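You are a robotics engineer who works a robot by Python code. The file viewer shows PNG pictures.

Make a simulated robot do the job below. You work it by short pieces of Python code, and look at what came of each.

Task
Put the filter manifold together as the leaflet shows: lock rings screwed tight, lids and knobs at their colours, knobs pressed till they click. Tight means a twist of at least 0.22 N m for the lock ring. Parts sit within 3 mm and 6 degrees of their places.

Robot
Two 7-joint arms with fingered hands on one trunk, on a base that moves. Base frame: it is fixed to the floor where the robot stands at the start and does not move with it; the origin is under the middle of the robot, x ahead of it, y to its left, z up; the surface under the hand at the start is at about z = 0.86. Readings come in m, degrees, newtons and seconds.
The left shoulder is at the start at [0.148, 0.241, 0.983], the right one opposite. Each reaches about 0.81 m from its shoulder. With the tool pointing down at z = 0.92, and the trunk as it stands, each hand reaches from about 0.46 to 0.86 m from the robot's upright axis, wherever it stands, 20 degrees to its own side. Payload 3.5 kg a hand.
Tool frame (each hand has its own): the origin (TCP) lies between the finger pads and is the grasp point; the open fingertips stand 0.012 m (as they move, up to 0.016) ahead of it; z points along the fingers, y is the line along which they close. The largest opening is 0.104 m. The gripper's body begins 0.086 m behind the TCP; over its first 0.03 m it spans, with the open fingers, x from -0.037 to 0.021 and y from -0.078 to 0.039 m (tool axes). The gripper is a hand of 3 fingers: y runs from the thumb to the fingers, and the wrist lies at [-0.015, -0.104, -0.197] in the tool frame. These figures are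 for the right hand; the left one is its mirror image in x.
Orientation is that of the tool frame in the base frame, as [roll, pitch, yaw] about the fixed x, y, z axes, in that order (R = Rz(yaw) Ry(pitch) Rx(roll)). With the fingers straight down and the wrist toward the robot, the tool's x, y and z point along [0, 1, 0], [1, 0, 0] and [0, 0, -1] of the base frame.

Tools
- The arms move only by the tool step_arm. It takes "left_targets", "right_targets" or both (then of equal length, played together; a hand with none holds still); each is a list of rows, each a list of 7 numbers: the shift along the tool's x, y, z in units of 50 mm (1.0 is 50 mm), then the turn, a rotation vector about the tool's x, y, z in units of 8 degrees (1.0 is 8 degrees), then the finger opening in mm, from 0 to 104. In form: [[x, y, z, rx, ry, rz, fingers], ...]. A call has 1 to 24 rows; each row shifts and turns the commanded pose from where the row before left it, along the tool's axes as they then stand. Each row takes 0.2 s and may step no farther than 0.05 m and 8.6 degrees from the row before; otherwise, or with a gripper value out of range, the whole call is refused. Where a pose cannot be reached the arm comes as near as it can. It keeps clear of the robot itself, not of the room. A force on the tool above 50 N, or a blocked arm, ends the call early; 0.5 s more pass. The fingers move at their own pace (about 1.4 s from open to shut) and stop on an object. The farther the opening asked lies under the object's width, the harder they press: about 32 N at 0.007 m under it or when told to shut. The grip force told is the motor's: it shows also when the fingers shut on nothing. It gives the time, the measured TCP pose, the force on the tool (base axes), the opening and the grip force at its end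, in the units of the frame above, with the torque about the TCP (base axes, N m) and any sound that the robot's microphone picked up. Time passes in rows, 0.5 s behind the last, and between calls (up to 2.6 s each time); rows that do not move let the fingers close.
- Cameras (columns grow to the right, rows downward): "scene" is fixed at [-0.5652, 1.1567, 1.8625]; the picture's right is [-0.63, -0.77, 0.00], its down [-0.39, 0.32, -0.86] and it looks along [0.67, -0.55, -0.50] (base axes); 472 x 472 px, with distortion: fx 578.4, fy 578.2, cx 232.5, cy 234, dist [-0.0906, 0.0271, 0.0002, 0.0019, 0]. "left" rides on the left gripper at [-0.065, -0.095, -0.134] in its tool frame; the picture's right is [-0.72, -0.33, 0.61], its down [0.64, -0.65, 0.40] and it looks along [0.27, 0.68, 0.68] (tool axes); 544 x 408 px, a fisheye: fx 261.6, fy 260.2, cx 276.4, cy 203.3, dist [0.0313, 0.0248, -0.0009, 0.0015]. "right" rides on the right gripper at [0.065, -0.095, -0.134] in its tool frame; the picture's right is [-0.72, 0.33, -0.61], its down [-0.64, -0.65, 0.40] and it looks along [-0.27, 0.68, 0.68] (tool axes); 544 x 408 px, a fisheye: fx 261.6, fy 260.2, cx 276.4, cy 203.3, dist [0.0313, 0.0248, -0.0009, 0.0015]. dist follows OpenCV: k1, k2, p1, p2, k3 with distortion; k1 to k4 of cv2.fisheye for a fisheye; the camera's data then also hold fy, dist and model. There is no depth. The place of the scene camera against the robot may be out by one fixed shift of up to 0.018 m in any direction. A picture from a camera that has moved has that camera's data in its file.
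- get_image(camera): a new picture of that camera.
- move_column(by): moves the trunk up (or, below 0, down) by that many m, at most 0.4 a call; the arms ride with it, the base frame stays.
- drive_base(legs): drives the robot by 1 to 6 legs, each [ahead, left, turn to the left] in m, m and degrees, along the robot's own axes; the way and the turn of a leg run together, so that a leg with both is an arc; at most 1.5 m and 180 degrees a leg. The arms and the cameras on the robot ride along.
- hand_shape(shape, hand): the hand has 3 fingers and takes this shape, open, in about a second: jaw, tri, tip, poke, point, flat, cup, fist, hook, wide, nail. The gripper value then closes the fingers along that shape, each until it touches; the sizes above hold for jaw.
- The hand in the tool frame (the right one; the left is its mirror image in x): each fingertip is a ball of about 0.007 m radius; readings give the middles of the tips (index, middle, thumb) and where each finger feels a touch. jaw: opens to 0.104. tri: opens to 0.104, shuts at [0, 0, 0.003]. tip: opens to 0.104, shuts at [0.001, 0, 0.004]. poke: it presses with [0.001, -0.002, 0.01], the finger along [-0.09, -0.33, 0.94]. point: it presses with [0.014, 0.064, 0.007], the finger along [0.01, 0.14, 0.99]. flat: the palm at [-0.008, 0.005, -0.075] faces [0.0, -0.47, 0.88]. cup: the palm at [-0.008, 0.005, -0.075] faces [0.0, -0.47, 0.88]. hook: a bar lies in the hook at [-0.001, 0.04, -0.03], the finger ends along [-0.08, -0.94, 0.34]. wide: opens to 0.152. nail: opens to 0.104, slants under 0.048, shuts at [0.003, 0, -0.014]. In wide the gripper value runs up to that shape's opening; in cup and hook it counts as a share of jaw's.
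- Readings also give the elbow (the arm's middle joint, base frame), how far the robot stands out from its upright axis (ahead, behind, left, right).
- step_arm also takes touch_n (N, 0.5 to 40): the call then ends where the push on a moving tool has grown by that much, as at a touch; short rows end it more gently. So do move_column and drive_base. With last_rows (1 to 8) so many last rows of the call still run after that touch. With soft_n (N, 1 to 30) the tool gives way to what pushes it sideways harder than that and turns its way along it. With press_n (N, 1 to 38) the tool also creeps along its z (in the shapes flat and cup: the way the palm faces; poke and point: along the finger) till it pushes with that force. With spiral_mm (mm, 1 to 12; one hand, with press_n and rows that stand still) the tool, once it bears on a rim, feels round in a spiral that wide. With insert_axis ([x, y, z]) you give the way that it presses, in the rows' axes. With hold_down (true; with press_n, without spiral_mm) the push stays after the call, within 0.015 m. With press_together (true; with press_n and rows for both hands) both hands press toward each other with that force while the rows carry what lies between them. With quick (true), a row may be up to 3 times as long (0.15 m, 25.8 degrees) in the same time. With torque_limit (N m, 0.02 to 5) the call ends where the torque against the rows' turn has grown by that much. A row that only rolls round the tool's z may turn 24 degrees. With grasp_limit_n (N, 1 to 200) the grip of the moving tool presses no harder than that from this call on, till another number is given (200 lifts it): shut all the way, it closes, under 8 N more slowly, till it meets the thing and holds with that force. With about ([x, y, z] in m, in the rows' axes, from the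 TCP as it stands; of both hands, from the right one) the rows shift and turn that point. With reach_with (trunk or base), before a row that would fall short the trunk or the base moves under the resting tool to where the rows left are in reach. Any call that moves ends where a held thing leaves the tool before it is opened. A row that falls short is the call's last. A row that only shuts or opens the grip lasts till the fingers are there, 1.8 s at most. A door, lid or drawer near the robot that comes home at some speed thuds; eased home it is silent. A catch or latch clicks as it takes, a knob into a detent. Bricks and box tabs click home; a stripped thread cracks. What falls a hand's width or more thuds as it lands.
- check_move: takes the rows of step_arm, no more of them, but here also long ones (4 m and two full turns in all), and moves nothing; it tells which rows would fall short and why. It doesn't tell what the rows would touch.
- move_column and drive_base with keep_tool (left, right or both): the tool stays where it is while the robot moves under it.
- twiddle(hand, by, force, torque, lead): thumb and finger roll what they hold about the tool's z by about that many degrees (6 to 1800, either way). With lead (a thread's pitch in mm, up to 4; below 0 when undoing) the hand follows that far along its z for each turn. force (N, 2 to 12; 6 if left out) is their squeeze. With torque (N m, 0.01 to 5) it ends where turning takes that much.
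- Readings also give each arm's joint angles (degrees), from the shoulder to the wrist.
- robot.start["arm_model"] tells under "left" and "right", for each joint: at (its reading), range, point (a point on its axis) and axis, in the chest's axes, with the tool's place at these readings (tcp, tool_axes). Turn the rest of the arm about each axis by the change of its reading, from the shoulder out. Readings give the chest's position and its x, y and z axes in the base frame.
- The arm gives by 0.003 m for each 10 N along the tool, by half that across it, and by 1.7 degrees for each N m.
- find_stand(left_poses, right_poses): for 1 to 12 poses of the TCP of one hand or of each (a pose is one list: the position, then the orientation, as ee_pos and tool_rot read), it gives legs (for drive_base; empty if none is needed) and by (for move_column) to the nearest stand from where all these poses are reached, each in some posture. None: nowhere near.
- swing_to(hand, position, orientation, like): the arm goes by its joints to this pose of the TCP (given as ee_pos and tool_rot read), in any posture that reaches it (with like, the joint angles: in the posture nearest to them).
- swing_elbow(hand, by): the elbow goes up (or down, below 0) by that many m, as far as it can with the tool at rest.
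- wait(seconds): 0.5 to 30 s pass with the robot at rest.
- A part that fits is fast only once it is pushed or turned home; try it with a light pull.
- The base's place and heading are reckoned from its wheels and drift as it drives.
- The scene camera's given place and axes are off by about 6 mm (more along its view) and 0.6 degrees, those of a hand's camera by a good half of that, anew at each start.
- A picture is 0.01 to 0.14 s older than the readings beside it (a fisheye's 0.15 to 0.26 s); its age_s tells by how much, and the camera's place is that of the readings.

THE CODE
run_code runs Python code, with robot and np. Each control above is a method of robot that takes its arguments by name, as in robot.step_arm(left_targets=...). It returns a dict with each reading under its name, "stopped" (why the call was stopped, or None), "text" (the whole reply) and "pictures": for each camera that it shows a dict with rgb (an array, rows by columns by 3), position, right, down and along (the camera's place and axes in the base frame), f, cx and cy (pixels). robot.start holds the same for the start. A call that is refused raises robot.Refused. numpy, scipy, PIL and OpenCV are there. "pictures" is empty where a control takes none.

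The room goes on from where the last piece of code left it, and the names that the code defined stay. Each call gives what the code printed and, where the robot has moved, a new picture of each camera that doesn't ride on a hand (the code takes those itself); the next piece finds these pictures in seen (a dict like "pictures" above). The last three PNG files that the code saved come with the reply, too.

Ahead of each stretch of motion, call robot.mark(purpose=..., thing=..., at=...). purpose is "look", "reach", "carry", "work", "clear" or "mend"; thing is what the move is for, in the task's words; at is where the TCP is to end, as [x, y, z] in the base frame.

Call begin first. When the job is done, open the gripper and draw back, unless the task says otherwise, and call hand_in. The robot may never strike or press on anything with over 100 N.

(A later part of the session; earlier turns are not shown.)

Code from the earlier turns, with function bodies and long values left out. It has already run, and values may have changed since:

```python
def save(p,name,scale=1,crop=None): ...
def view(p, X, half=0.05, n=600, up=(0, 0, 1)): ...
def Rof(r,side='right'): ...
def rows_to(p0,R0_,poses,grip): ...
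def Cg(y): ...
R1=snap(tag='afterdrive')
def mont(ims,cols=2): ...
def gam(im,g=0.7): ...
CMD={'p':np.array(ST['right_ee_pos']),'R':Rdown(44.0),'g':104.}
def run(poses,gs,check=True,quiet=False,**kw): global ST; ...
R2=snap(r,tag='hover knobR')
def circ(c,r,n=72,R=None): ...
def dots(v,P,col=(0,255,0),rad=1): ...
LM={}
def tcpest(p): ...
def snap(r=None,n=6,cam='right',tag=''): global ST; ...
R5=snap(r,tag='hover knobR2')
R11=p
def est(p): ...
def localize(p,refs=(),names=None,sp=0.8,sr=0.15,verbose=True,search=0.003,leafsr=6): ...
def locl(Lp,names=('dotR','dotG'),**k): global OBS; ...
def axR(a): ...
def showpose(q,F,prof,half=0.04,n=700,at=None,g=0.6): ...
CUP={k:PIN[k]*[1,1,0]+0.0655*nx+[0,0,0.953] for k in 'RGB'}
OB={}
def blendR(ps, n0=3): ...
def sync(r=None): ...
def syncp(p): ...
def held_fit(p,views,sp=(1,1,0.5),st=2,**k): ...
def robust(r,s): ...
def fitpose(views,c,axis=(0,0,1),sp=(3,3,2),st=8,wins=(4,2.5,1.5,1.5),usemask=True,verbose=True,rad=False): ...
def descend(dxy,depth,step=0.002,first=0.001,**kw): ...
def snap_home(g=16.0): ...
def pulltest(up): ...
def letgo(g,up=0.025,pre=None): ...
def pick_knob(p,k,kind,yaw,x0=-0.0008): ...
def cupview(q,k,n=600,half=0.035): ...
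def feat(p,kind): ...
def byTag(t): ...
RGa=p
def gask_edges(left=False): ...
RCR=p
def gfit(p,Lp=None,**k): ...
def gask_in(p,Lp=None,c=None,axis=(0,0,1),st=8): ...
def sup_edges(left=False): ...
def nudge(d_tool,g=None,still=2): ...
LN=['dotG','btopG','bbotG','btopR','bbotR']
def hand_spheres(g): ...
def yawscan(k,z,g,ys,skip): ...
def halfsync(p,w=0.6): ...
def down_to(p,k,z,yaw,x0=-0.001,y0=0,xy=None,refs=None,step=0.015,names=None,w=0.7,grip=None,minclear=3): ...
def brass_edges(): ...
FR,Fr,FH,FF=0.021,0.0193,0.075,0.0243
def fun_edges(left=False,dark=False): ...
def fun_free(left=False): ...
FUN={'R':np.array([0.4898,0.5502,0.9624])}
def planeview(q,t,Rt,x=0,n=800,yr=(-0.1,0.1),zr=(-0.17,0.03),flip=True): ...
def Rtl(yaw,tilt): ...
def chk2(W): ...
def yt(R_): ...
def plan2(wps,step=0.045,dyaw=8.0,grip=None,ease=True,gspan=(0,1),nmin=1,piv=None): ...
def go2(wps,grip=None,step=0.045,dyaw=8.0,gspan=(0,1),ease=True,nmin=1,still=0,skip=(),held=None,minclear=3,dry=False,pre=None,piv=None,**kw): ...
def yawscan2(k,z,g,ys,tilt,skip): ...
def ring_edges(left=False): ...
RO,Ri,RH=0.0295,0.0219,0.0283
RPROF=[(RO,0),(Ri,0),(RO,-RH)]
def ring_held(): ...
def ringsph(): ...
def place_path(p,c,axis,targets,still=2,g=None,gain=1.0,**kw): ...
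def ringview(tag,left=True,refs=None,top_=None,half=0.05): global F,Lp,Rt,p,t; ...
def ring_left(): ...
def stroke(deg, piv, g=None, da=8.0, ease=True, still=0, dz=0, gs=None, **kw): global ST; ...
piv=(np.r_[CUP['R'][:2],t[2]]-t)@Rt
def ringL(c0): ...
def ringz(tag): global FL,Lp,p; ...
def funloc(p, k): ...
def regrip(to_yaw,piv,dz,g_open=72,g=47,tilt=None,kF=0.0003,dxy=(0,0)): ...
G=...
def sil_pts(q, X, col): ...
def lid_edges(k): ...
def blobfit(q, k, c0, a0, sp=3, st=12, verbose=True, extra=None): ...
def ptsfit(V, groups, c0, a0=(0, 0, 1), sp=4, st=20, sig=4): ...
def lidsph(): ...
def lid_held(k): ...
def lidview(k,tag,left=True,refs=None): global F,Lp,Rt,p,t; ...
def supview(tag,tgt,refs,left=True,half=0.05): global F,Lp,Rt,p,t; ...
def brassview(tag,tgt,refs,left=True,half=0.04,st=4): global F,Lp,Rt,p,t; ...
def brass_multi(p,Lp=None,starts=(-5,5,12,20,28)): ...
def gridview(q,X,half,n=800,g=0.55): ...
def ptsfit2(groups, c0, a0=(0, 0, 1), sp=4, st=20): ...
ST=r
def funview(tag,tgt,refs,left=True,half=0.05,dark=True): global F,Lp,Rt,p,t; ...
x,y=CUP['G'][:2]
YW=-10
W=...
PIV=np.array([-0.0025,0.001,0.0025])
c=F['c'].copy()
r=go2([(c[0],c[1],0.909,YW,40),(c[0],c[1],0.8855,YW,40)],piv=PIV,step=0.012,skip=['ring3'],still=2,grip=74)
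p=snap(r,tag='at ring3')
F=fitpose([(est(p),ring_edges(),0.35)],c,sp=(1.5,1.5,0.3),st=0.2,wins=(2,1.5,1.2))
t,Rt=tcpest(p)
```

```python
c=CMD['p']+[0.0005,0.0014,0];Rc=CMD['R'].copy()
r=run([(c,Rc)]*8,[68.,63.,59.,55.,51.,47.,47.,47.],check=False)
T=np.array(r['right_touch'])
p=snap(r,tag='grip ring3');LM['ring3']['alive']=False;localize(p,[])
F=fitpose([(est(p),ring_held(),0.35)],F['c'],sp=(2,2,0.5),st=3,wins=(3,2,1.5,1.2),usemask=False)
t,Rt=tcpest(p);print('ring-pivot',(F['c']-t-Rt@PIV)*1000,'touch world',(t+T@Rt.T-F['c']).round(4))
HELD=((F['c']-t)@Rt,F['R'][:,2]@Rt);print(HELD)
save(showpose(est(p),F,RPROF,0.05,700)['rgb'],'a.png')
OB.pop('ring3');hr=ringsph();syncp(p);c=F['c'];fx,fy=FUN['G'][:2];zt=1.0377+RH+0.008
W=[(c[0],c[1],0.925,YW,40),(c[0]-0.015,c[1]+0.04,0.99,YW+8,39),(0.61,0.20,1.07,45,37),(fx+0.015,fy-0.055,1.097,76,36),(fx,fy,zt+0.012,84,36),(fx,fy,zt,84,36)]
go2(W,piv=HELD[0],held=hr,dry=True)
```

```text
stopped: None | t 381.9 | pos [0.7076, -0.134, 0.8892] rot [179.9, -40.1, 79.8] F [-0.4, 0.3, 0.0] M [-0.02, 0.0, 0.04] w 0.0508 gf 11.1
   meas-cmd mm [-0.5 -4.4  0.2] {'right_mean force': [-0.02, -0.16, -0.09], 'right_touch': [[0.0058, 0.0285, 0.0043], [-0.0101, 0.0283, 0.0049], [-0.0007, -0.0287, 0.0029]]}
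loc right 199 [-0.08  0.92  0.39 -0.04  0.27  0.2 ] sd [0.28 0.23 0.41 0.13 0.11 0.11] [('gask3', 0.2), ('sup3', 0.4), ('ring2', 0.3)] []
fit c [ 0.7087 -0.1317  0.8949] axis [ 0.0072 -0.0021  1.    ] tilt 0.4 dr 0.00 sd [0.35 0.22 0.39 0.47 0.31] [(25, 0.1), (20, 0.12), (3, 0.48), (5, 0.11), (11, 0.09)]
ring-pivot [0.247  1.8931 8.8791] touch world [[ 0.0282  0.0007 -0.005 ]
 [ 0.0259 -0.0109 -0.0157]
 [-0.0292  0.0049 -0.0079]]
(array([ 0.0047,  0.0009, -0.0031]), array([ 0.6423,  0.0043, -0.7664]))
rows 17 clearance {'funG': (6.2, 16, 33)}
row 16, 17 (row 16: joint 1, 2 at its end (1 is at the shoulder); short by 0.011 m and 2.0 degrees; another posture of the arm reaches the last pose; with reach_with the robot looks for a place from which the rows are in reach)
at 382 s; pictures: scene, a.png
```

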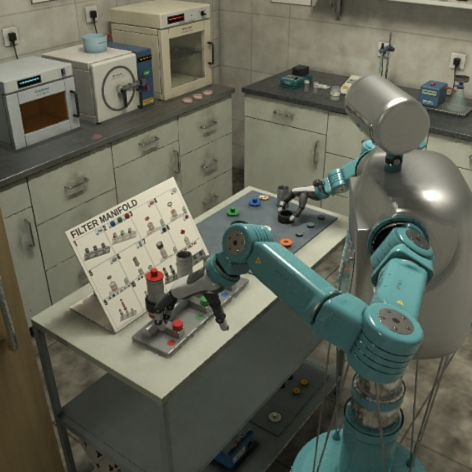

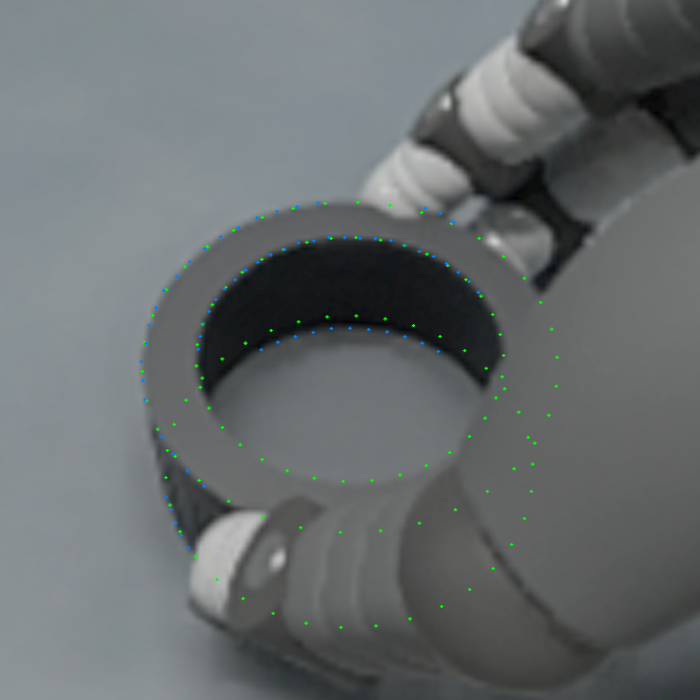

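```python
def chkW(W,extra=()):
    ps,gs=plan2(W,0.045,8.0,None,True,(0,1),1,HELD[0]);n=len(ps)
    ps=ps+[(np.array(w[:3]),Rtl(w[3],w[4])) for w in extra]
    if len(ps)>24: ps=ps[:n][1::2]+ps[n:]
    return n,robot.check_move(right_targets=rows_to(CMD['p'],CMD['R'],ps,CMD['g'])).get('right hand would fall short')
ex=lambda y0:[(fx,fy,0.97,y0,35),(fx,fy,0.97,20,35),(fx,fy,0.97,-45,35),(fx,fy,0.97,y0,35)]
for y0 in (70,84):
  for nm,mid in [('A',[(c[0]-0.005,c[1]+0.05,0.99,YW,39),(0.64,0.2,1.06,5,37),(fx+0.025,fy-0.075,1.097,35,36)]),
               ('B',[(c[0]+0.01,c[1]+0.05,0.99,YW,39),(0.66,0.17,1.06,15,37),(fx+0.025,fy-0.075,1.097,50,36)]),
               ('C',[(c[0]-0.005,c[1]+0.05,0.99,YW-5,39),(0.62,0.2,1.06,-10,37),(fx+0.025,fy-0.075,1.097,15,36)])]:
    W=[(c[0],c[1],0.925,YW,40)]+mid+[(fx,fy,zt+0.012,y0,36),(fx,fy,zt,y0,36)]
    print(y0,nm,chkW(W,ex(y0)))
```

```text
70 A (20, None)
70 B (18, None)
70 C (22, None)
84 A (22, None)
84 B (20, None)
84 C (24, None)
at 382 s; pictures: scene
```

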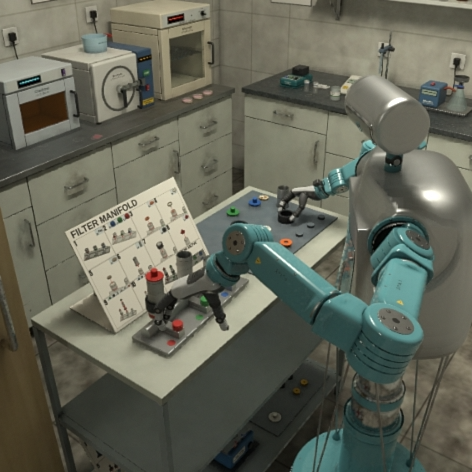

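```python
y0=84
W=[(c[0],c[1],0.925,YW,40),(c[0]+0.01,c[1]+0.05,0.99,YW,39),(0.66,0.17,1.06,15,37),(fx+0.025,fy-0.075,1.097,50,36),(fx,fy,zt+0.012,y0,36),(fx,fy,zt+0.002,y0,36)]
robot.mark(purpose='carry',thing='lock ring',at=[0.527,0.431,0.972])
r=go2(W,piv=HELD[0],held=hr,still=2);print(r.get('right_touch'),r['right_joint angles'],r['right_elbow'])
p=snap(r,tag='ring over G');localize(p,[R11,R1,RCR])
t,Rt=tcpest(p);F=fitpose([(est(p),ring_held(),0.35)],t+Rt@HELD[0],Rt@HELD[1],sp=(1,1,1),st=4,wins=(4,2.5,1.5,1.2),usemask=False)
top=FUN['G']+[0,0,FH];print((F['c']-t)@Rt*1000,F['R'][:,2]@Rt,'off',(F['c']-top)*1000)
a=showpose(est(p),F,RPROF,0.06,700,at=top+[0,0,0.015]);dots(a,circ(top,FR,36),(255,0,0))
save(a['rgb'],'a.png');save(p['rgb'],'b.png',2)
```

```text
rows 20 clearance {'funG': (8.2, 19, 33)}
stopped: None | t 386.5 | pos [0.5299, 0.4322, 1.0678] rot [-179.9, -35.7, 173.8] F [0.3, 0.5, -1.0] M [0.04, 0.0, 0.02] w 0.0505 gf 16.4
   meas-cmd mm [ 0.3  2.4 -3. ] {'right_mean force': [-0.11, 0.13, -0.16], 'right_touch': [[0.0057, 0.0291, 0.0044], [-0.0101, 0.0291, 0.0042], [0.0008, -0.0288, 0.0036]]}
[[0.0057, 0.0291, 0.0044], [-0.0101, 0.0291, 0.0042], [0.0008, -0.0288, 0.0036]] [83.1, 34.0, -76.5, 72.1, 114.8, -57.6, -0.9] [0.5736, 0.0418, 1.2108]
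loc right 200 [ 0.03 -0.22 -0.57  0.03 -0.04 -0.15] sd [0.15 0.15 0.16 0.06 0.05 0.04] [('dotG', 0.8), ('btopR', 0.4), ('bbotR', 0.8), ('btopG', 0.7), ('bbotG', 1.2)] [(21, 0.4), (9, 0.5)]
fit c [0.5284 0.4325 1.0729] axis [-0.0313  0.0109  0.9995] tilt 1.9 dr 0.00 sd [0.24 0.42 0.48 0.42 0.59] [(25, 0.11), (17, 0.17), (6, 0.18), (6, 0.3), (6, 0.07)]
[ 4.6128  0.3503 -3.653 ] [ 0.609   0.0066 -0.7931] off [ 0.6623  1.6109 35.1918]
at 387 s; pictures: scene, a.png, b.png
```

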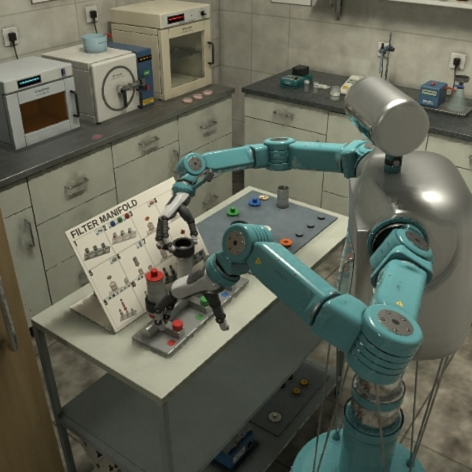

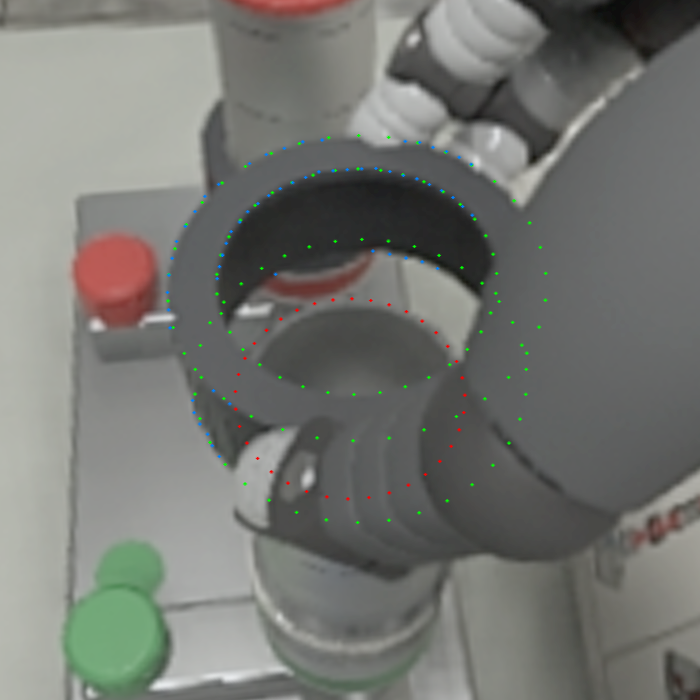

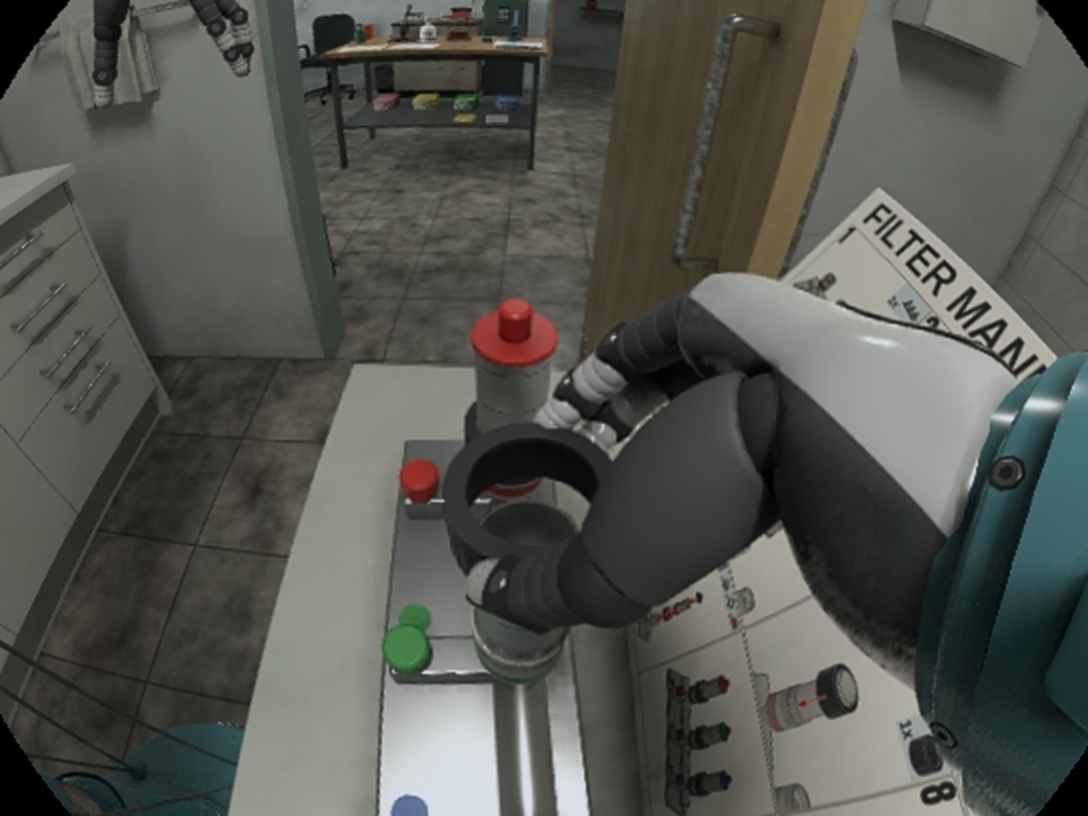

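```python
def ray_bias(F,q,d=0.0013):
    v=F['c']-q['position'];return F['c']+d*v/np.linalg.norm(v)
HELD=((F['c']-t)@Rt,F['R'][:,2]@Rt);c=ray_bias(F,est(p));xy=c[:2]+0.8*(top[:2]-[0,0.0005]-c[:2])
r=place_path(p,c,F['R'][:,2],[(np.r_[c[:2]+0.6*(xy-c[:2]),c[2]-0.001],0.6),(np.r_[xy,c[2]-0.005],1),(np.r_[xy,c[2]-0.014],1),(np.r_[xy,top[2]+0.012],1),(np.r_[xy,top[2]+0.008],1)])
def ringtop(tag,refs):
    global p,F,G,t,Rt
    p=snap(ST,tag=tag);localize(p,refs);t,Rt=tcpest(p);q=est(p)
    F=fitpose([(q,ring_held()[:4],0.35)],t+Rt@HELD[0],Rt@HELD[1],sp=(0.6,0.6,0.6),st=2,wins=(2.5,1.5,1.2),usemask=False)
    G=fitpose([(q,[('c',FR,0,195,65,'lum')],0.35)],top,sp=(1.5,1.5,0.3),st=0.2,wins=(2.5,1.5,1.2),usemask=False)
    print('in tool',(F['c']-t)@Rt*1000,F['R'][:,2]@Rt,'ring-funnel',(F['c']-G['c'])*1000,'with bias',(ray_bias(F,q)-G['c'])*1000)
    a=showpose(q,F,RPROF[:2],0.04,600);dots(a,circ(G['c'],FR,36),(255,0,0));save(mont([a,gam(view(q,F['c'],0.04,600),0.6)]),'a.png')
ringtop('ring on top G',[R11,R1,RCR])
```

```text
stopped: None | t 388.0 | pos [0.528, 0.4292, 1.0397] rot [179.6, -37.5, 174.2] F [0.3, -0.1, -1.1] M [0.02, -0.02, -0.03] w 0.0505 gf 15.4
   meas-cmd mm [-1.   1.6 -4.9] {'right_mean force': [-0.13, 0.33, -0.47], 'right_touch': [[0.0064, 0.0291, 0.0037], [-0.0097, 0.0286, 0.0044], [0.0011, -0.0292, 0.0026]]}
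loc right 201 [ 0.4  -0.25  0.99 -0.1  -0.07 -0.21] sd [0.13 0.12 0.18 0.06 0.05 0.05] [('dotG', 0.5), ('btopG', 0.8), ('bbotG', 0.9)] [(23, 0.2), (6, 0.3)]
fit c [0.5271 0.4293 1.0464] axis [ 0.0029 -0.0046  1.    ] tilt 0.3 dr 0.00 sd [0.22 0.31 0.38 0.62 0.72] [(25, 0.08), (18, 0.13), (6, 0.11), (6, 0.27)]
fit c [0.5284 0.4313 1.0377] axis [ 0.0001 -0.      1.    ] tilt 0.0 dr -0.00 sd [0.18 0.31 0.29 0.2  0.2 ] [(21, 0.17)]
in tool [ 4.542   0.2432 -3.6959] [ 0.605  -0.0004 -0.7962] ring-funnel [-1.2863 -1.9569  8.6891] with bias [-1.4563 -1.1994  7.6464]
at 388 s; pictures: scene, a.png
```

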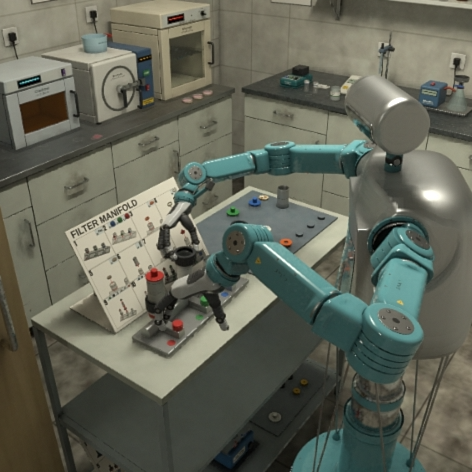

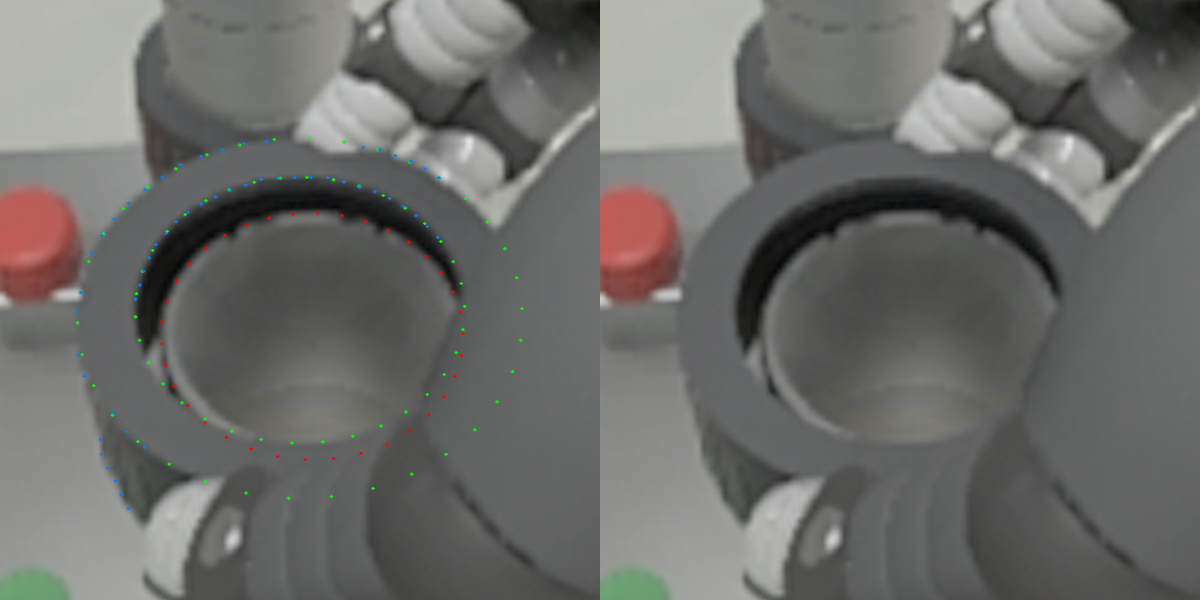

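```python
HELD=((F['c']-t)@Rt,F['R'][:,2]@Rt);c=ray_bias(F,est(p));xy=G['c'][:2]-[0.0001,0]
zs=[c[2]-0.0005,c[2]-0.0015,c[2]-0.003,c[2]-0.005,c[2]-0.007,c[2]-0.010]+list(np.arange(c[2]-0.015,0.9905,-0.005))
r=place_path(p,c,[0,0,1],[(np.r_[xy,z],1) for i,z in enumerate(zs)],touch_n=2.8)
def ringdown(tag,refs,k):
    global p,F,G,t,Rt
    p=snap(ST,tag=tag);localize(p,refs);t,Rt=tcpest(p);q=est(p)
    F=dict(c=ray_bias(dict(c=t+Rt@HELD[0]),q),R=axR(Rt@HELD[1]))
    G=fitpose([(q,[('c',Fr,0,0,75,'lum',-1),('c',FR,0,225,60,'any'),('c',Fr,0,150,50,'lum',-1),('s',FR,-0.03,-0.004,-1,'any')],0.35)],top,sp=(2,2,0.5),st=0.3,wins=(4,2.5,1.5),usemask=False)
    print('ring',F['c'],'ring-cup',(F['c'][:2]-CUP[k][:2])*1000,'funnel top-cup',(G['c'][:2]-CUP[k][:2])*1000)
    a=showpose(q,F,RPROF[:2],0.06,600,at=F['c']+[0,0,0.02]);dots(a,circ(G['c'],FR,36),(255,0,0));save(mont([a,gam(view(q,F['c']+[0,0,0.02],0.06,600),0.6)]),'a.png')
ringdown('ring down G',[R11,R1,RCR],'G')
```

```text
stopped: None | t 391.5 | pos [0.5329, 0.4297, 0.989] rot [179.6, -37.5, 174.2] F [0.1, 0.4, -0.6] M [-0.04, 0.0, 0.01] w 0.0505 gf 15.5
   meas-cmd mm [ 2.5  0.9 -5.6] {'right_mean force': [0.0, -0.18, -0.57], 'right_touch': [[0.0058, 0.0292, 0.0037], [-0.0101, 0.0287, 0.0041], [0.0007, -0.0286, 0.0026]]}
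loc right 202 [-1.89  0.1   1.01 -0.03 -0.07 -0.12] sd [0.12 0.12 0.17 0.05 0.05 0.05] [('dotG', 0.7)] [(28, 0.2)]
fit c [0.5292 0.4298 1.0374] axis [0.005 0.007 1.   ] tilt 0.5 dr -0.00 sd [0.09 0.25 0.25 0.21 0.22] [(25, 0.12), (15, 0.3), (16, 0.08), (17, 0.23)]
ring [0.5295 0.4309 0.9947] ring-cup [ 2.2869 -0.4104] funnel top-cup [ 1.9259 -1.4943]
at 392 s; pictures: scene, a.png
```

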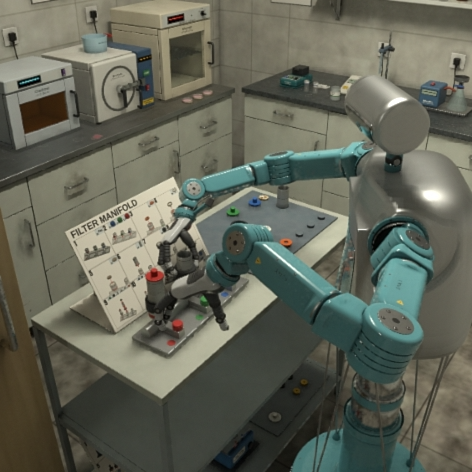

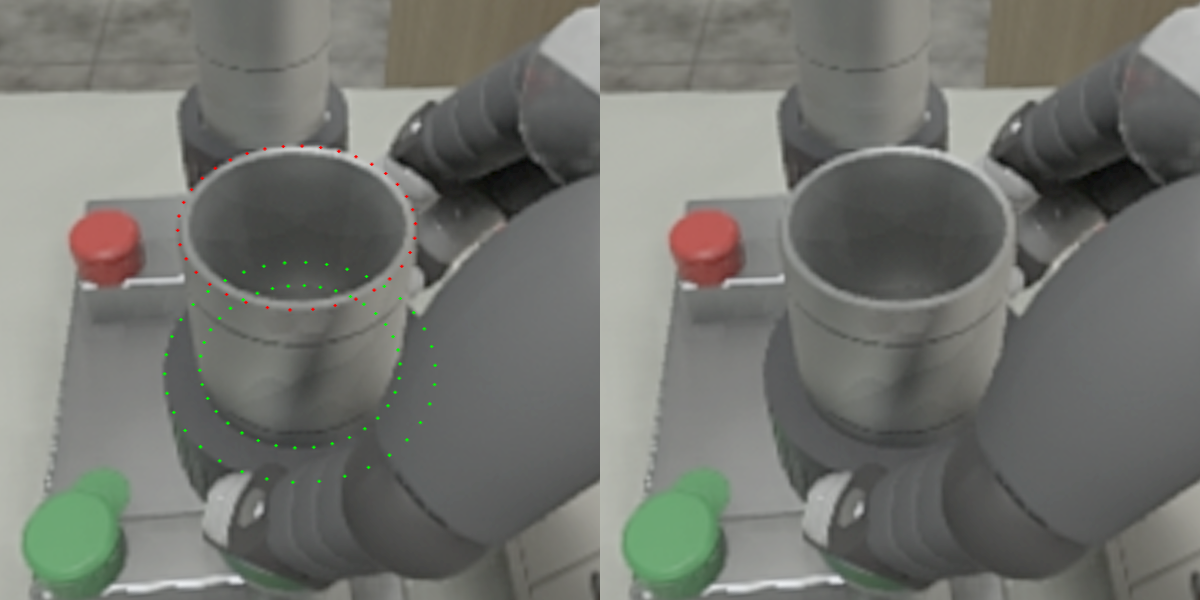

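```python
r=descend((-0.0019,0.0006),0.028,step=0.003,touch_n=3)
ringdown('ring touch G',[R11,R1,RCR],'G')
Lp=snap(cam='left',n=10);locl(Lp,LN)
def ringLG(c0):
    return fitpose([(est(Lp),[('s',RO,-0.026,-0.004,-1,'lum',-1),('c',RO,-RH,-15,55,'lum',-1)],0.4)],c0,sp=(0.3,0.3,3),st=0.5,wins=(4,2.5,1.5),usemask=False)
FL=ringLG(np.r_[CUP['G'][:2],0.979]);save(showpose(est(Lp),FL,RPROF,0.06,600)['rgb'],'b.png')
```

```text
stopped: stopped in row 9 (right hand): the force on the tool changed by as much as was asked; the commanded pose now lies on the row's line, as far along as the tool got | t 393.7 | pos [0.5289, 0.4296, 0.9733] rot [179.7, -37.4, 174.1] F [0.2, 0.2, 1.1] M [0.01, 0.0, 0.0] w 0.0505 gf 15.4
   meas-cmd mm [0.4 0.2 6.7] {'right_touch': [[0.0067, 0.0288, 0.0039], [-0.0099, 0.0288, 0.0037], [0.0012, -0.0284, 0.003]], 'stopped in row 9 (right hand)': "the force on the tool changed by as much as was asked; the commanded pose now lies on the row's line, as far along as the tool got"}
sunk 15.7
loc right 203 [-0.09  1.36 -0.13  0.02  0.04 -0.08] sd [0.11 0.12 0.16 0.05 0.05 0.05] [('dotG', 0.7)] [(27, 0.2)]
fit c [0.5276 0.431  1.0375] axis [0.0031 0.0073 1.    ] tilt 0.5 dr -0.00 sd [0.1  0.27 0.22 0.19 0.21] [(25, 0.13), (18, 0.29), (16, 0.15), (21, 0.26)]
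ring [0.5273 0.4321 0.9778] ring-cup [0.0809 0.7551] funnel top-cup [ 0.3329 -0.3532]
loc left 204 [ 0.25  0.27 -0.44 -0.03  0.03  0.07] sd [0.55 0.75 0.7  0.06 0.07 0.07] [('dotG', 0.3), ('btopG', 0.6), ('bbotG', 0.5), ('btopR', 0.4), ('bbotR', 0.3)] [(18, 0.1)]
fit c [0.5271 0.431  0.9784] axis [0.0001 0.0051 1.    ] tilt 0.3 dr -0.00 sd [0.3  0.24 0.45 0.46 0.5 ] [(10, 0.28), (18, 0.18)]
at 394 s; pictures: scene, a.png, b.png
```

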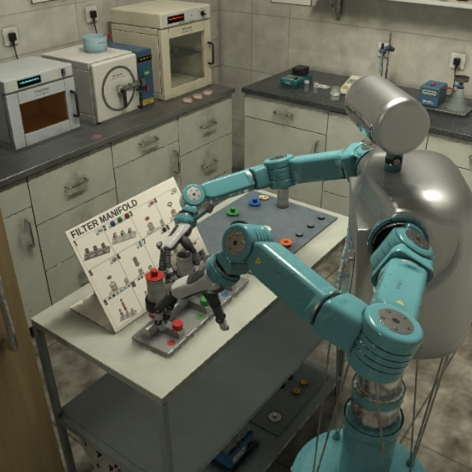

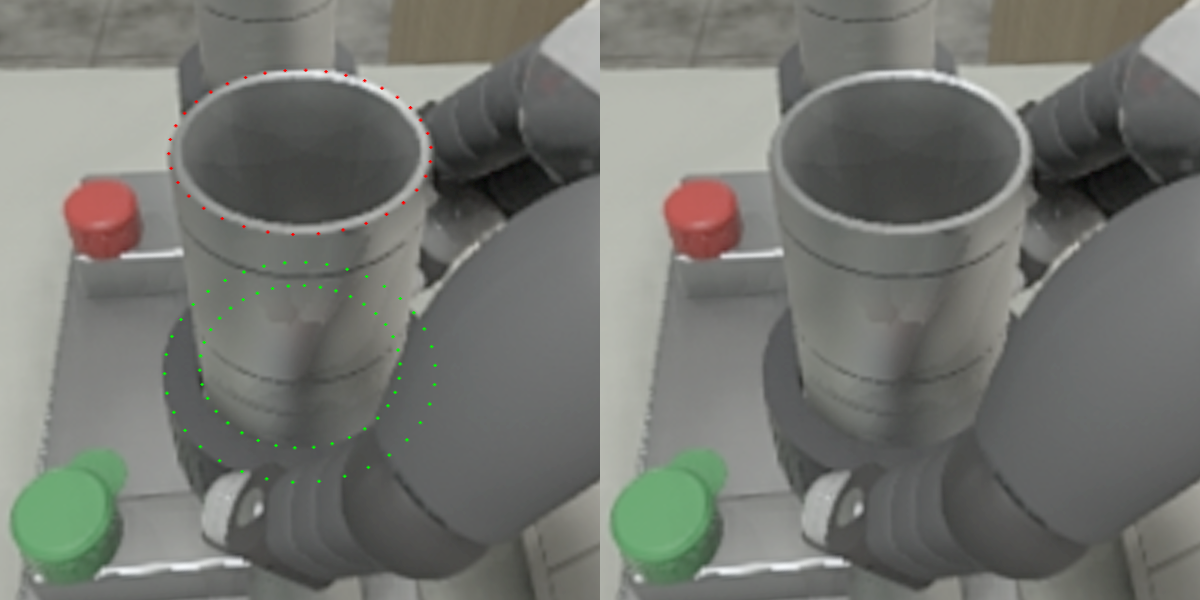

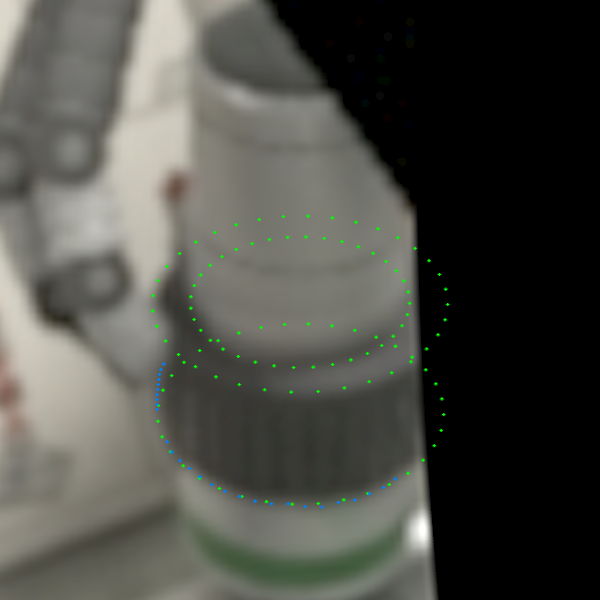

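```python
robot.mark(purpose='work',thing='lock ring',at=[0.527,0.431,0.966])
sync();piv1=(np.r_[CUP['G'][:2],t[2]]-t)@Rt;print(piv1)
y0=yt(CMD['R'])[0]
r=stroke(-129,piv1,da=8.2,press_n=3,torque_limit=0.3,still=2);TOT=y0-yt(Rof(r))[0]
print(r['right_joint angles'],r['right_elbow'],TOT)
p=snap(r,tag='screw G');t_,R_,G=funloc(p,'G');print('pivot-cup',((t_+R_@piv1-np.r_[CUP['G'][:2],0.97])*1000).round(1))
save(gam(view(est(p),np.r_[CUP['G'][:2],0.99],0.08,600),0.6),'a.png')
```

```text
[0.0013 0.0002 0.001 ]
stopped: None | t 397.2 | pos [0.5262, 0.4292, 0.973] rot [180.0, -37.7, 54.6] F [-3.3, -2.0, 0.4] M [0.03, 0.04, -0.02] w 0.0507 gf 16.6
   meas-cmd mm [ 0.2  0.2 -0.3] {'right_touch': [[0.0062, 0.0292, 0.0043], [-0.0099, 0.0283, 0.0044], [-0.0009, -0.0299, 0.0032]], 'right hand out of reach, approached as far as the arm can': 'row 16 (row 16: joint 6 at its end (1 is at the shoulder); short by 0.0 m and 6.0 degrees)'}
   yaw -35.4 tilt 37.7 heard None
[55.8, 7.8, -69.2, 91.7, -1.7, -115.2, 146.6] [0.4669, 0.1239, 1.0791] 119.31778619720734
funloc err [-0.4 -0.8 -0.1] [25, 17, 10, 29]
pivot-cup [ 0.5 -0.2  3.1]
at 397 s; pictures: scene, a.png
```

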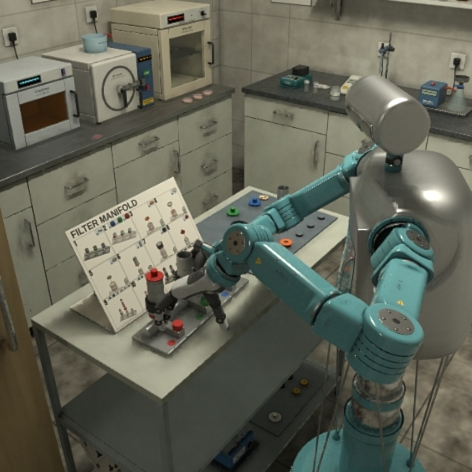

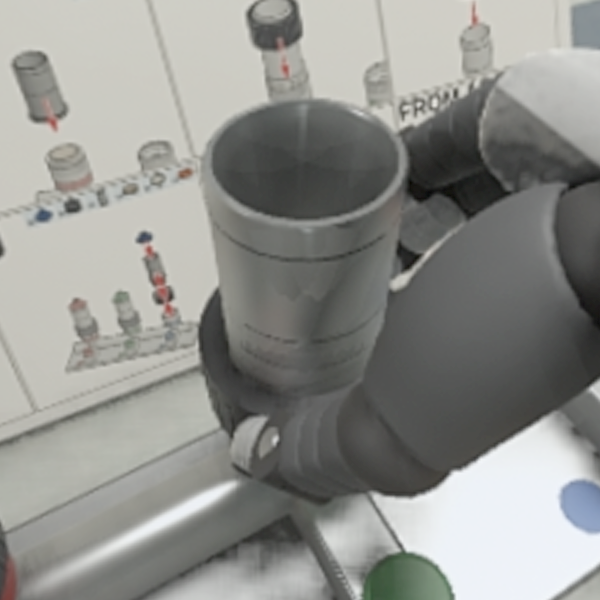

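```python
def cycle(k,y_hi,y_lo,zring,tilt=37):
    global p,TOT,r
    t_,R_,G=funloc(p,k);e=np.r_[CUP[k][:2],zring-0.0050]-(t_+R_@piv);e=np.clip(e,-0.004,0.004);print('corr',(e*1000).round(1))
    r=regrip(y_hi,piv,e[2],tilt=tilt,dxy=e[:2]*(1 if np.hypot(*e[:2])>0.002 else 0.3))
    y0=yt(Rof(r))[0]
    r=stroke(y_lo-y0,piv,da=8.2,press_n=3,torque_limit=0.3,still=2);TOT+=y0-yt(Rof(r))[0]
    p=snap(r,tag='screw '+k);print('total %.0f'%TOT,r['right_joint angles'])
    return not(r['stopped'] or np.hypot(*r['right_wrist_force'][:2])>6.5 or r['right_moment'][2]>0.1 or any('reach' in x for x in r))
ok=cycle('G',88,-32,0.978-TOT/360*0.0027)
Lp=snap(cam='left',n=10);save(mont([gam(view(est(p),np.r_[CUP['G'][:2],0.99],0.08,600),0.6),gam(view(est(Lp),np.r_[CUP['G'][:2],0.96],0.06,600),0.6)]),'a.png')
```

```text
funloc err [-0.4 -0.8 -0.1] [25, 17, 10, 29]
corr [ 0.8  3.3 -0.8]
stopped: None | t 403.4 | pos [0.5263, 0.4298, 0.9693] rot [-179.9, -37.1, 177.6] F [-0.4, 1.2, 0.9] M [-0.01, -0.02, 0.0] w 0.0472 gf 12.4
   meas-cmd mm [ 2.2  0.8 -3.1] {'right_mean force': [-0.7, 0.57, -0.09], 'right_touch': [[0.0046, 0.0292, 0.0039], [-0.012, 0.0308, 0.004], [0.0007, -0.0269, 0.003]]}
   yaw 87.7 tilt 37.1
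stopped: None | t 407.1 | pos [0.5277, 0.433, 0.9685] rot [-179.8, -37.2, 57.7] F [-0.5, 3.0, 3.3] M [-0.03, 0.02, 0.0] w 0.0505 gf 16.2
   meas-cmd mm [ 1.8  1.1 -3.9] {'right_mean force': [0.69, 2.75, 3.43], 'right_touch': [[0.0059, 0.029, 0.004], [-0.01, 0.0293, 0.0034], [0.0002, -0.0275, 0.0036]]}
   yaw -32.2 tilt 37.2 heard None
total 239 [52.0, 7.7, -64.9, 92.5, -6.3, -112.0, 140.1]
at 407 s; pictures: scene, a.png
```

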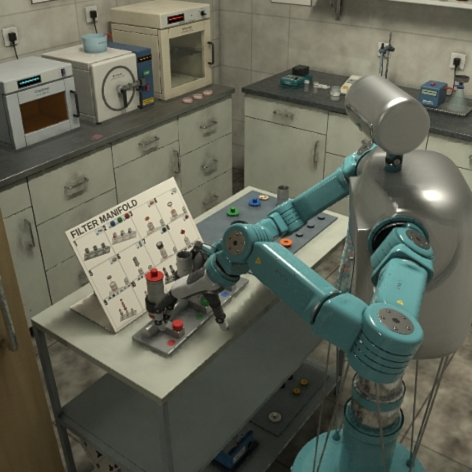

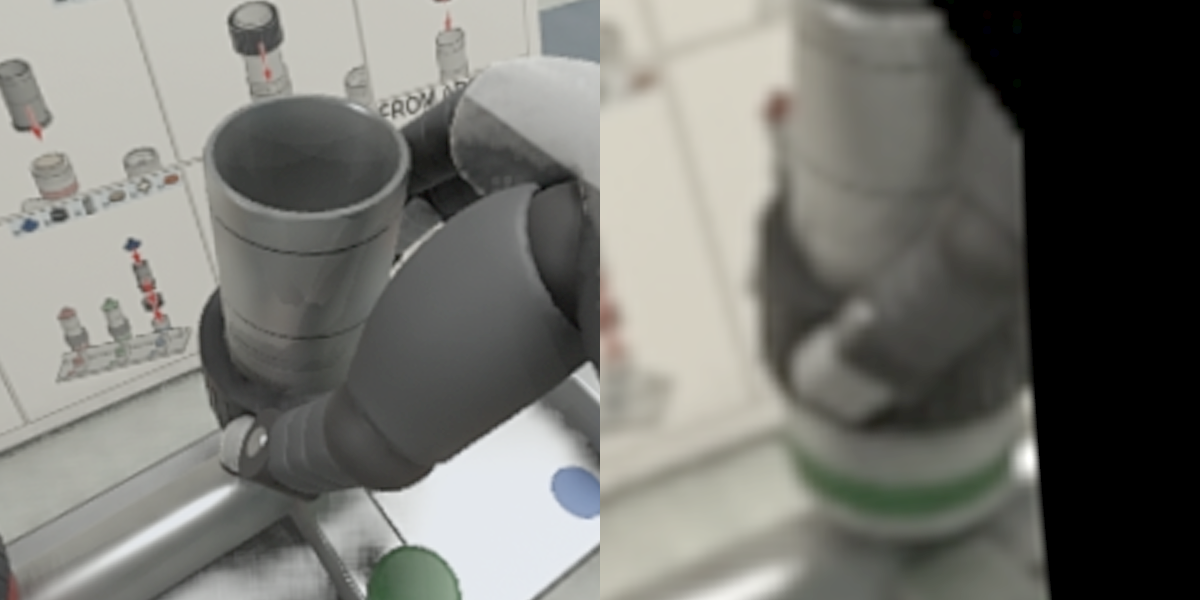

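```python
for i in range(2):
    ok=cycle('G',89,-30,0.979-TOT/360*0.0027)
    if not ok: break
Lp=snap(cam='left',n=10);locl(Lp,LN);FL=fitpose([(est(Lp),[('c',RO,-RH,15,35,'lum',-1)],0.4)],np.r_[CUP['G'][:2],0.975],sp=(0.1,0.1,3),st=0.1,wins=(4,2.5,1.5),usemask=False)
save(mont([gam(view(est(p),np.r_[CUP['G'][:2],0.99],0.08,600),0.6),showpose(est(Lp),FL,RPROF,0.06,600)]),'a.png')
```

```text
funloc err [ 0.1 -1.2  0.3] [25, 17, 11, 28]
corr [-0.3 -0.9  4. ]
stopped: None | t 413.2 | pos [0.5258, 0.4303, 0.9711] rot [-179.0, -37.1, 178.5] F [-1.3, 2.1, 0.2] M [0.07, 0.02, 0.02] w 0.0478 gf 12.8
   meas-cmd mm [-0.2 -0.3 -3.5] {'right_mean force': [-0.26, 0.54, 0.1], 'right_touch': [[0.005, 0.0285, 0.0041], [-0.0101, 0.0301, 0.0056], [0.0002, -0.0287, 0.002]]}
   yaw 89.1 tilt 37.1
stopped: None | t 417.1 | pos [0.5274, 0.433, 0.9705] rot [179.9, -36.7, 60.1] F [0.4, 0.4, 4.2] M [-0.04, -0.02, 0.01] w 0.0506 gf 15.4
   meas-cmd mm [-0.4 -0.6 -4.1] {'right_mean force': [0.3, -0.33, 2.61], 'right_touch': [[0.0056, 0.0276, 0.0044], [-0.0106, 0.029, 0.0052], [-0.0003, -0.0291, 0.0009]]}
   yaw -30.0 tilt 36.7 heard None
total 358 [50.7, 8.0, -63.1, 93.9, -7.8, -110.9, 136.5]
funloc err [-0.4 -0.9 -0.4] [25, 16, 10, 27]
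corr [-0.5 -0.6  0.5]
stopped: None | t 423.3 | pos [0.5255, 0.4296, 0.9697] rot [-179.7, -37.0, 178.6] F [-0.3, -0.1, 0.1] M [-0.04, -0.04, -0.01] w 0.0487 gf 10.4
   meas-cmd mm [-0.1 -0.2 -2.9] {'right_mean force': [-0.19, -1.0, -0.16], 'right_touch': [[0.005, 0.0306, 0.0026], [-0.0094, 0.0318, 0.0045], [0.0003, -0.0269, 0.0027]]}
   yaw 88.8 tilt 37.0
stopped: None | t 427.1 | pos [0.5267, 0.4336, 0.9682] rot [179.9, -37.2, 60.3] F [0.0, 3.7, 2.2] M [-0.01, 0.05, 0.05] w 0.0509 gf 16.8
   meas-cmd mm [-0.6  0.9 -4.4] {'right_mean force': [0.07, 3.21, 2.66], 'right_touch': [[0.0054, 0.0301, 0.0019], [-0.0109, 0.0309, 0.0044], [0.0013, -0.0278, 0.0031]]}
   yaw -29.8 tilt 37.2 heard None
total 477 [48.4, 7.2, -61.0, 94.1, -10.9, -110.1, 134.7]
loc left 210 [ 0.07  0.26 -0.38 -0.04  0.02  0.06] sd [0.51 0.74 0.67 0.06 0.06 0.06] [('dotG', 0.4), ('btopG', 0.6), ('bbotG', 0.5), ('btopR', 0.4), ('bbotR', 0.3)] [(25, 0.1)]
fit c [0.5272 0.4313 0.975 ] axis [-0. -0.  1.] tilt 0.0 dr -0.00 sd [0.1  0.1  0.43 0.1  0.1 ] [(9, 0.09)]
at 427 s; pictures: scene, a.png
```

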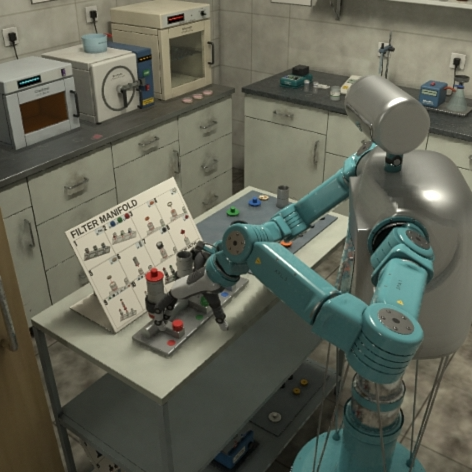

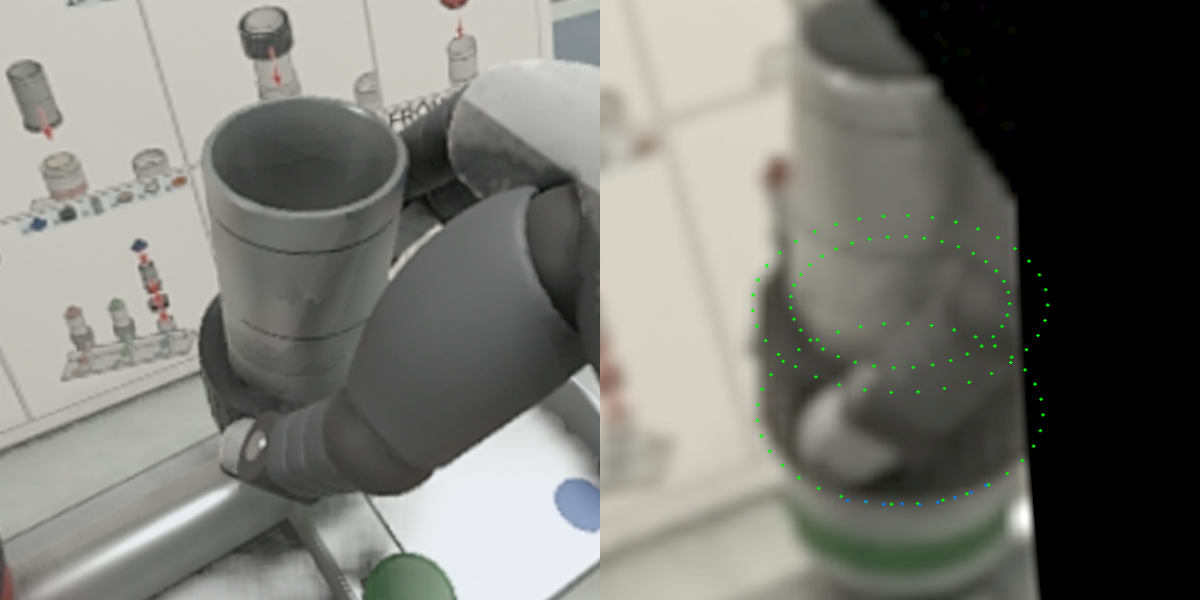

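```python
for i in range(3):
    ok=cycle('G',89,-30,0.979-TOT/360*0.0027)
    if not ok: break
Lp=snap(cam='left',n=10);locl(Lp,LN);FL=fitpose([(est(Lp),[('c',RO,-RH,15,35,'lum',-1)],0.4)],np.r_[CUP['G'][:2],0.973],sp=(0.1,0.1,3),st=0.1,wins=(4,2.5,1.5),usemask=False)
save(mont([gam(view(est(p),np.r_[CUP['G'][:2],0.99],0.08,600),0.6),showpose(est(Lp),FL,RPROF,0.06,600)]),'a.png')
```

```text
funloc err [ 0.2 -0.8 -0.1] [25, 18, 11, 30]
corr [ 0.7 -1.1  2.2]
stopped: None | t 433.4 | pos [0.5244, 0.4288, 0.9709] rot [-179.8, -37.2, 178.8] F [-0.4, 1.5, 0.5] M [0.03, -0.02, -0.04] w 0.0482 gf 9.8
   meas-cmd mm [-0.8 -2.5 -1.1] {'right_mean force': [-0.44, 0.56, -0.04], 'right_touch': [[0.0046, 0.0302, 0.0027], [-0.0115, 0.0311, 0.0038], [-0.0001, -0.0269, 0.0031]]}
   yaw 88.9 tilt 37.2
stopped: None | t 437.1 | pos [0.5282, 0.4333, 0.9683] rot [179.9, -36.9, 60.5] F [1.4, 2.8, 4.0] M [-0.01, 0.0, 0.05] w 0.0503 gf 15.6
   meas-cmd mm [ 1.3 -0.9 -3.7] {'right_mean force': [0.97, 2.58, 3.1], 'right_touch': [[0.0062, 0.0291, 0.0024], [-0.0092, 0.0303, 0.0045], [0.0009, -0.028, 0.0035]]}
   yaw -29.6 tilt 36.9 heard None
total 595 [47.4, 6.5, -59.4, 93.9, -12.3, -109.8, 132.9]
funloc err [ 1.1 -0.8 -0.4] [25, 19, 9, 30]
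corr [ 0.1 -0.8  0.9]
stopped: None | t 443.5 | pos [0.5265, 0.4304, 0.969] rot [-179.8, -37.1, 178.2] F [-1.4, 2.6, -0.2] M [0.03, -0.04, 0.0] w 0.0485 gf 7.9
   meas-cmd mm [-0.3 -0.5 -2.1] {'right_mean force': [-0.58, 1.14, 0.11], 'right_touch': [[0.0057, 0.0291, 0.0039], [-0.0092, 0.0303, 0.0054], [0.0003, -0.0279, 0.002]]}
   yaw 88.3 tilt 37.1
stopped: None | t 447.3 | pos [0.5275, 0.4326, 0.9678] rot [-179.9, -36.9, 60.4] F [3.9, 4.1, 1.8] M [-0.03, -0.02, 0.03] w 0.0508 gf 16.4
   meas-cmd mm [-1.  -1.2 -3.3] {'right_mean force': [3.11, 3.5, 2.45], 'right_touch': [[0.0051, 0.029, 0.0039], [-0.011, 0.0283, 0.0045], [0.0004, -0.0295, 0.0019]]}
   yaw -29.5 tilt 36.9 heard None
total 713 [45.9, 5.8, -57.7, 94.0, -14.4, -109.2, 131.2]
funloc err [ 0.2 -1.5 -0. ] [25, 17, 11, 29]
corr [-0.1 -0.8  0.9]
stopped: None | t 453.7 | pos [0.5258, 0.4292, 0.9679] rot [-179.6, -36.9, 178.4] F [-1.2, -0.5, -0.2] M [0.01, -0.03, -0.02] w 0.048 gf 8.1
   meas-cmd mm [-0.9 -1.3 -2.3] {'right_mean force': [-0.84, -0.46, -0.11], 'right_touch': [[0.0058, 0.0294, 0.0037], [-0.0098, 0.0299, 0.0043], [-0.0004, -0.0276, 0.0021]]}
   yaw 88.6 tilt 36.9
stopped: None | t 457.5 | pos [0.5282, 0.4338, 0.9657] rot [179.7, -37.0, 60.3] F [3.4, 3.4, 2.6] M [0.02, -0.01, 0.03] w 0.0506 gf 16.6
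   meas-cmd mm [-0.2  0.4 -4.5] {'right_mean force': [2.09, 3.02, 4.05], 'right_touch': [[0.0061, 0.0287, 0.0041], [-0.0103, 0.0305, 0.0037], [0.0006, -0.0281, 0.0024]]}
   yaw -29.9 tilt 37.0 heard None
total 832 [44.3, 4.5, -55.9, 93.4, -17.2, -108.7, 129.5]
loc left 214 [-0.13  0.42 -0.33 -0.03  0.02  0.05] sd [0.52 0.75 0.66 0.06 0.06 0.06] [('dotG', 0.4), ('btopG', 0.6), ('bbotG', 0.5), ('btopR', 0.5), ('bbotR', 0.4)] [(26, 0.1)]
fit c [0.5272 0.4313 0.972 ] axis [-0. -0.  1.] tilt 0.0 dr 0.00 sd [0.1  0.1  0.43 0.1  0.1 ] [(10, 0.1)]
at 458 s; pictures: scene, a.png
```

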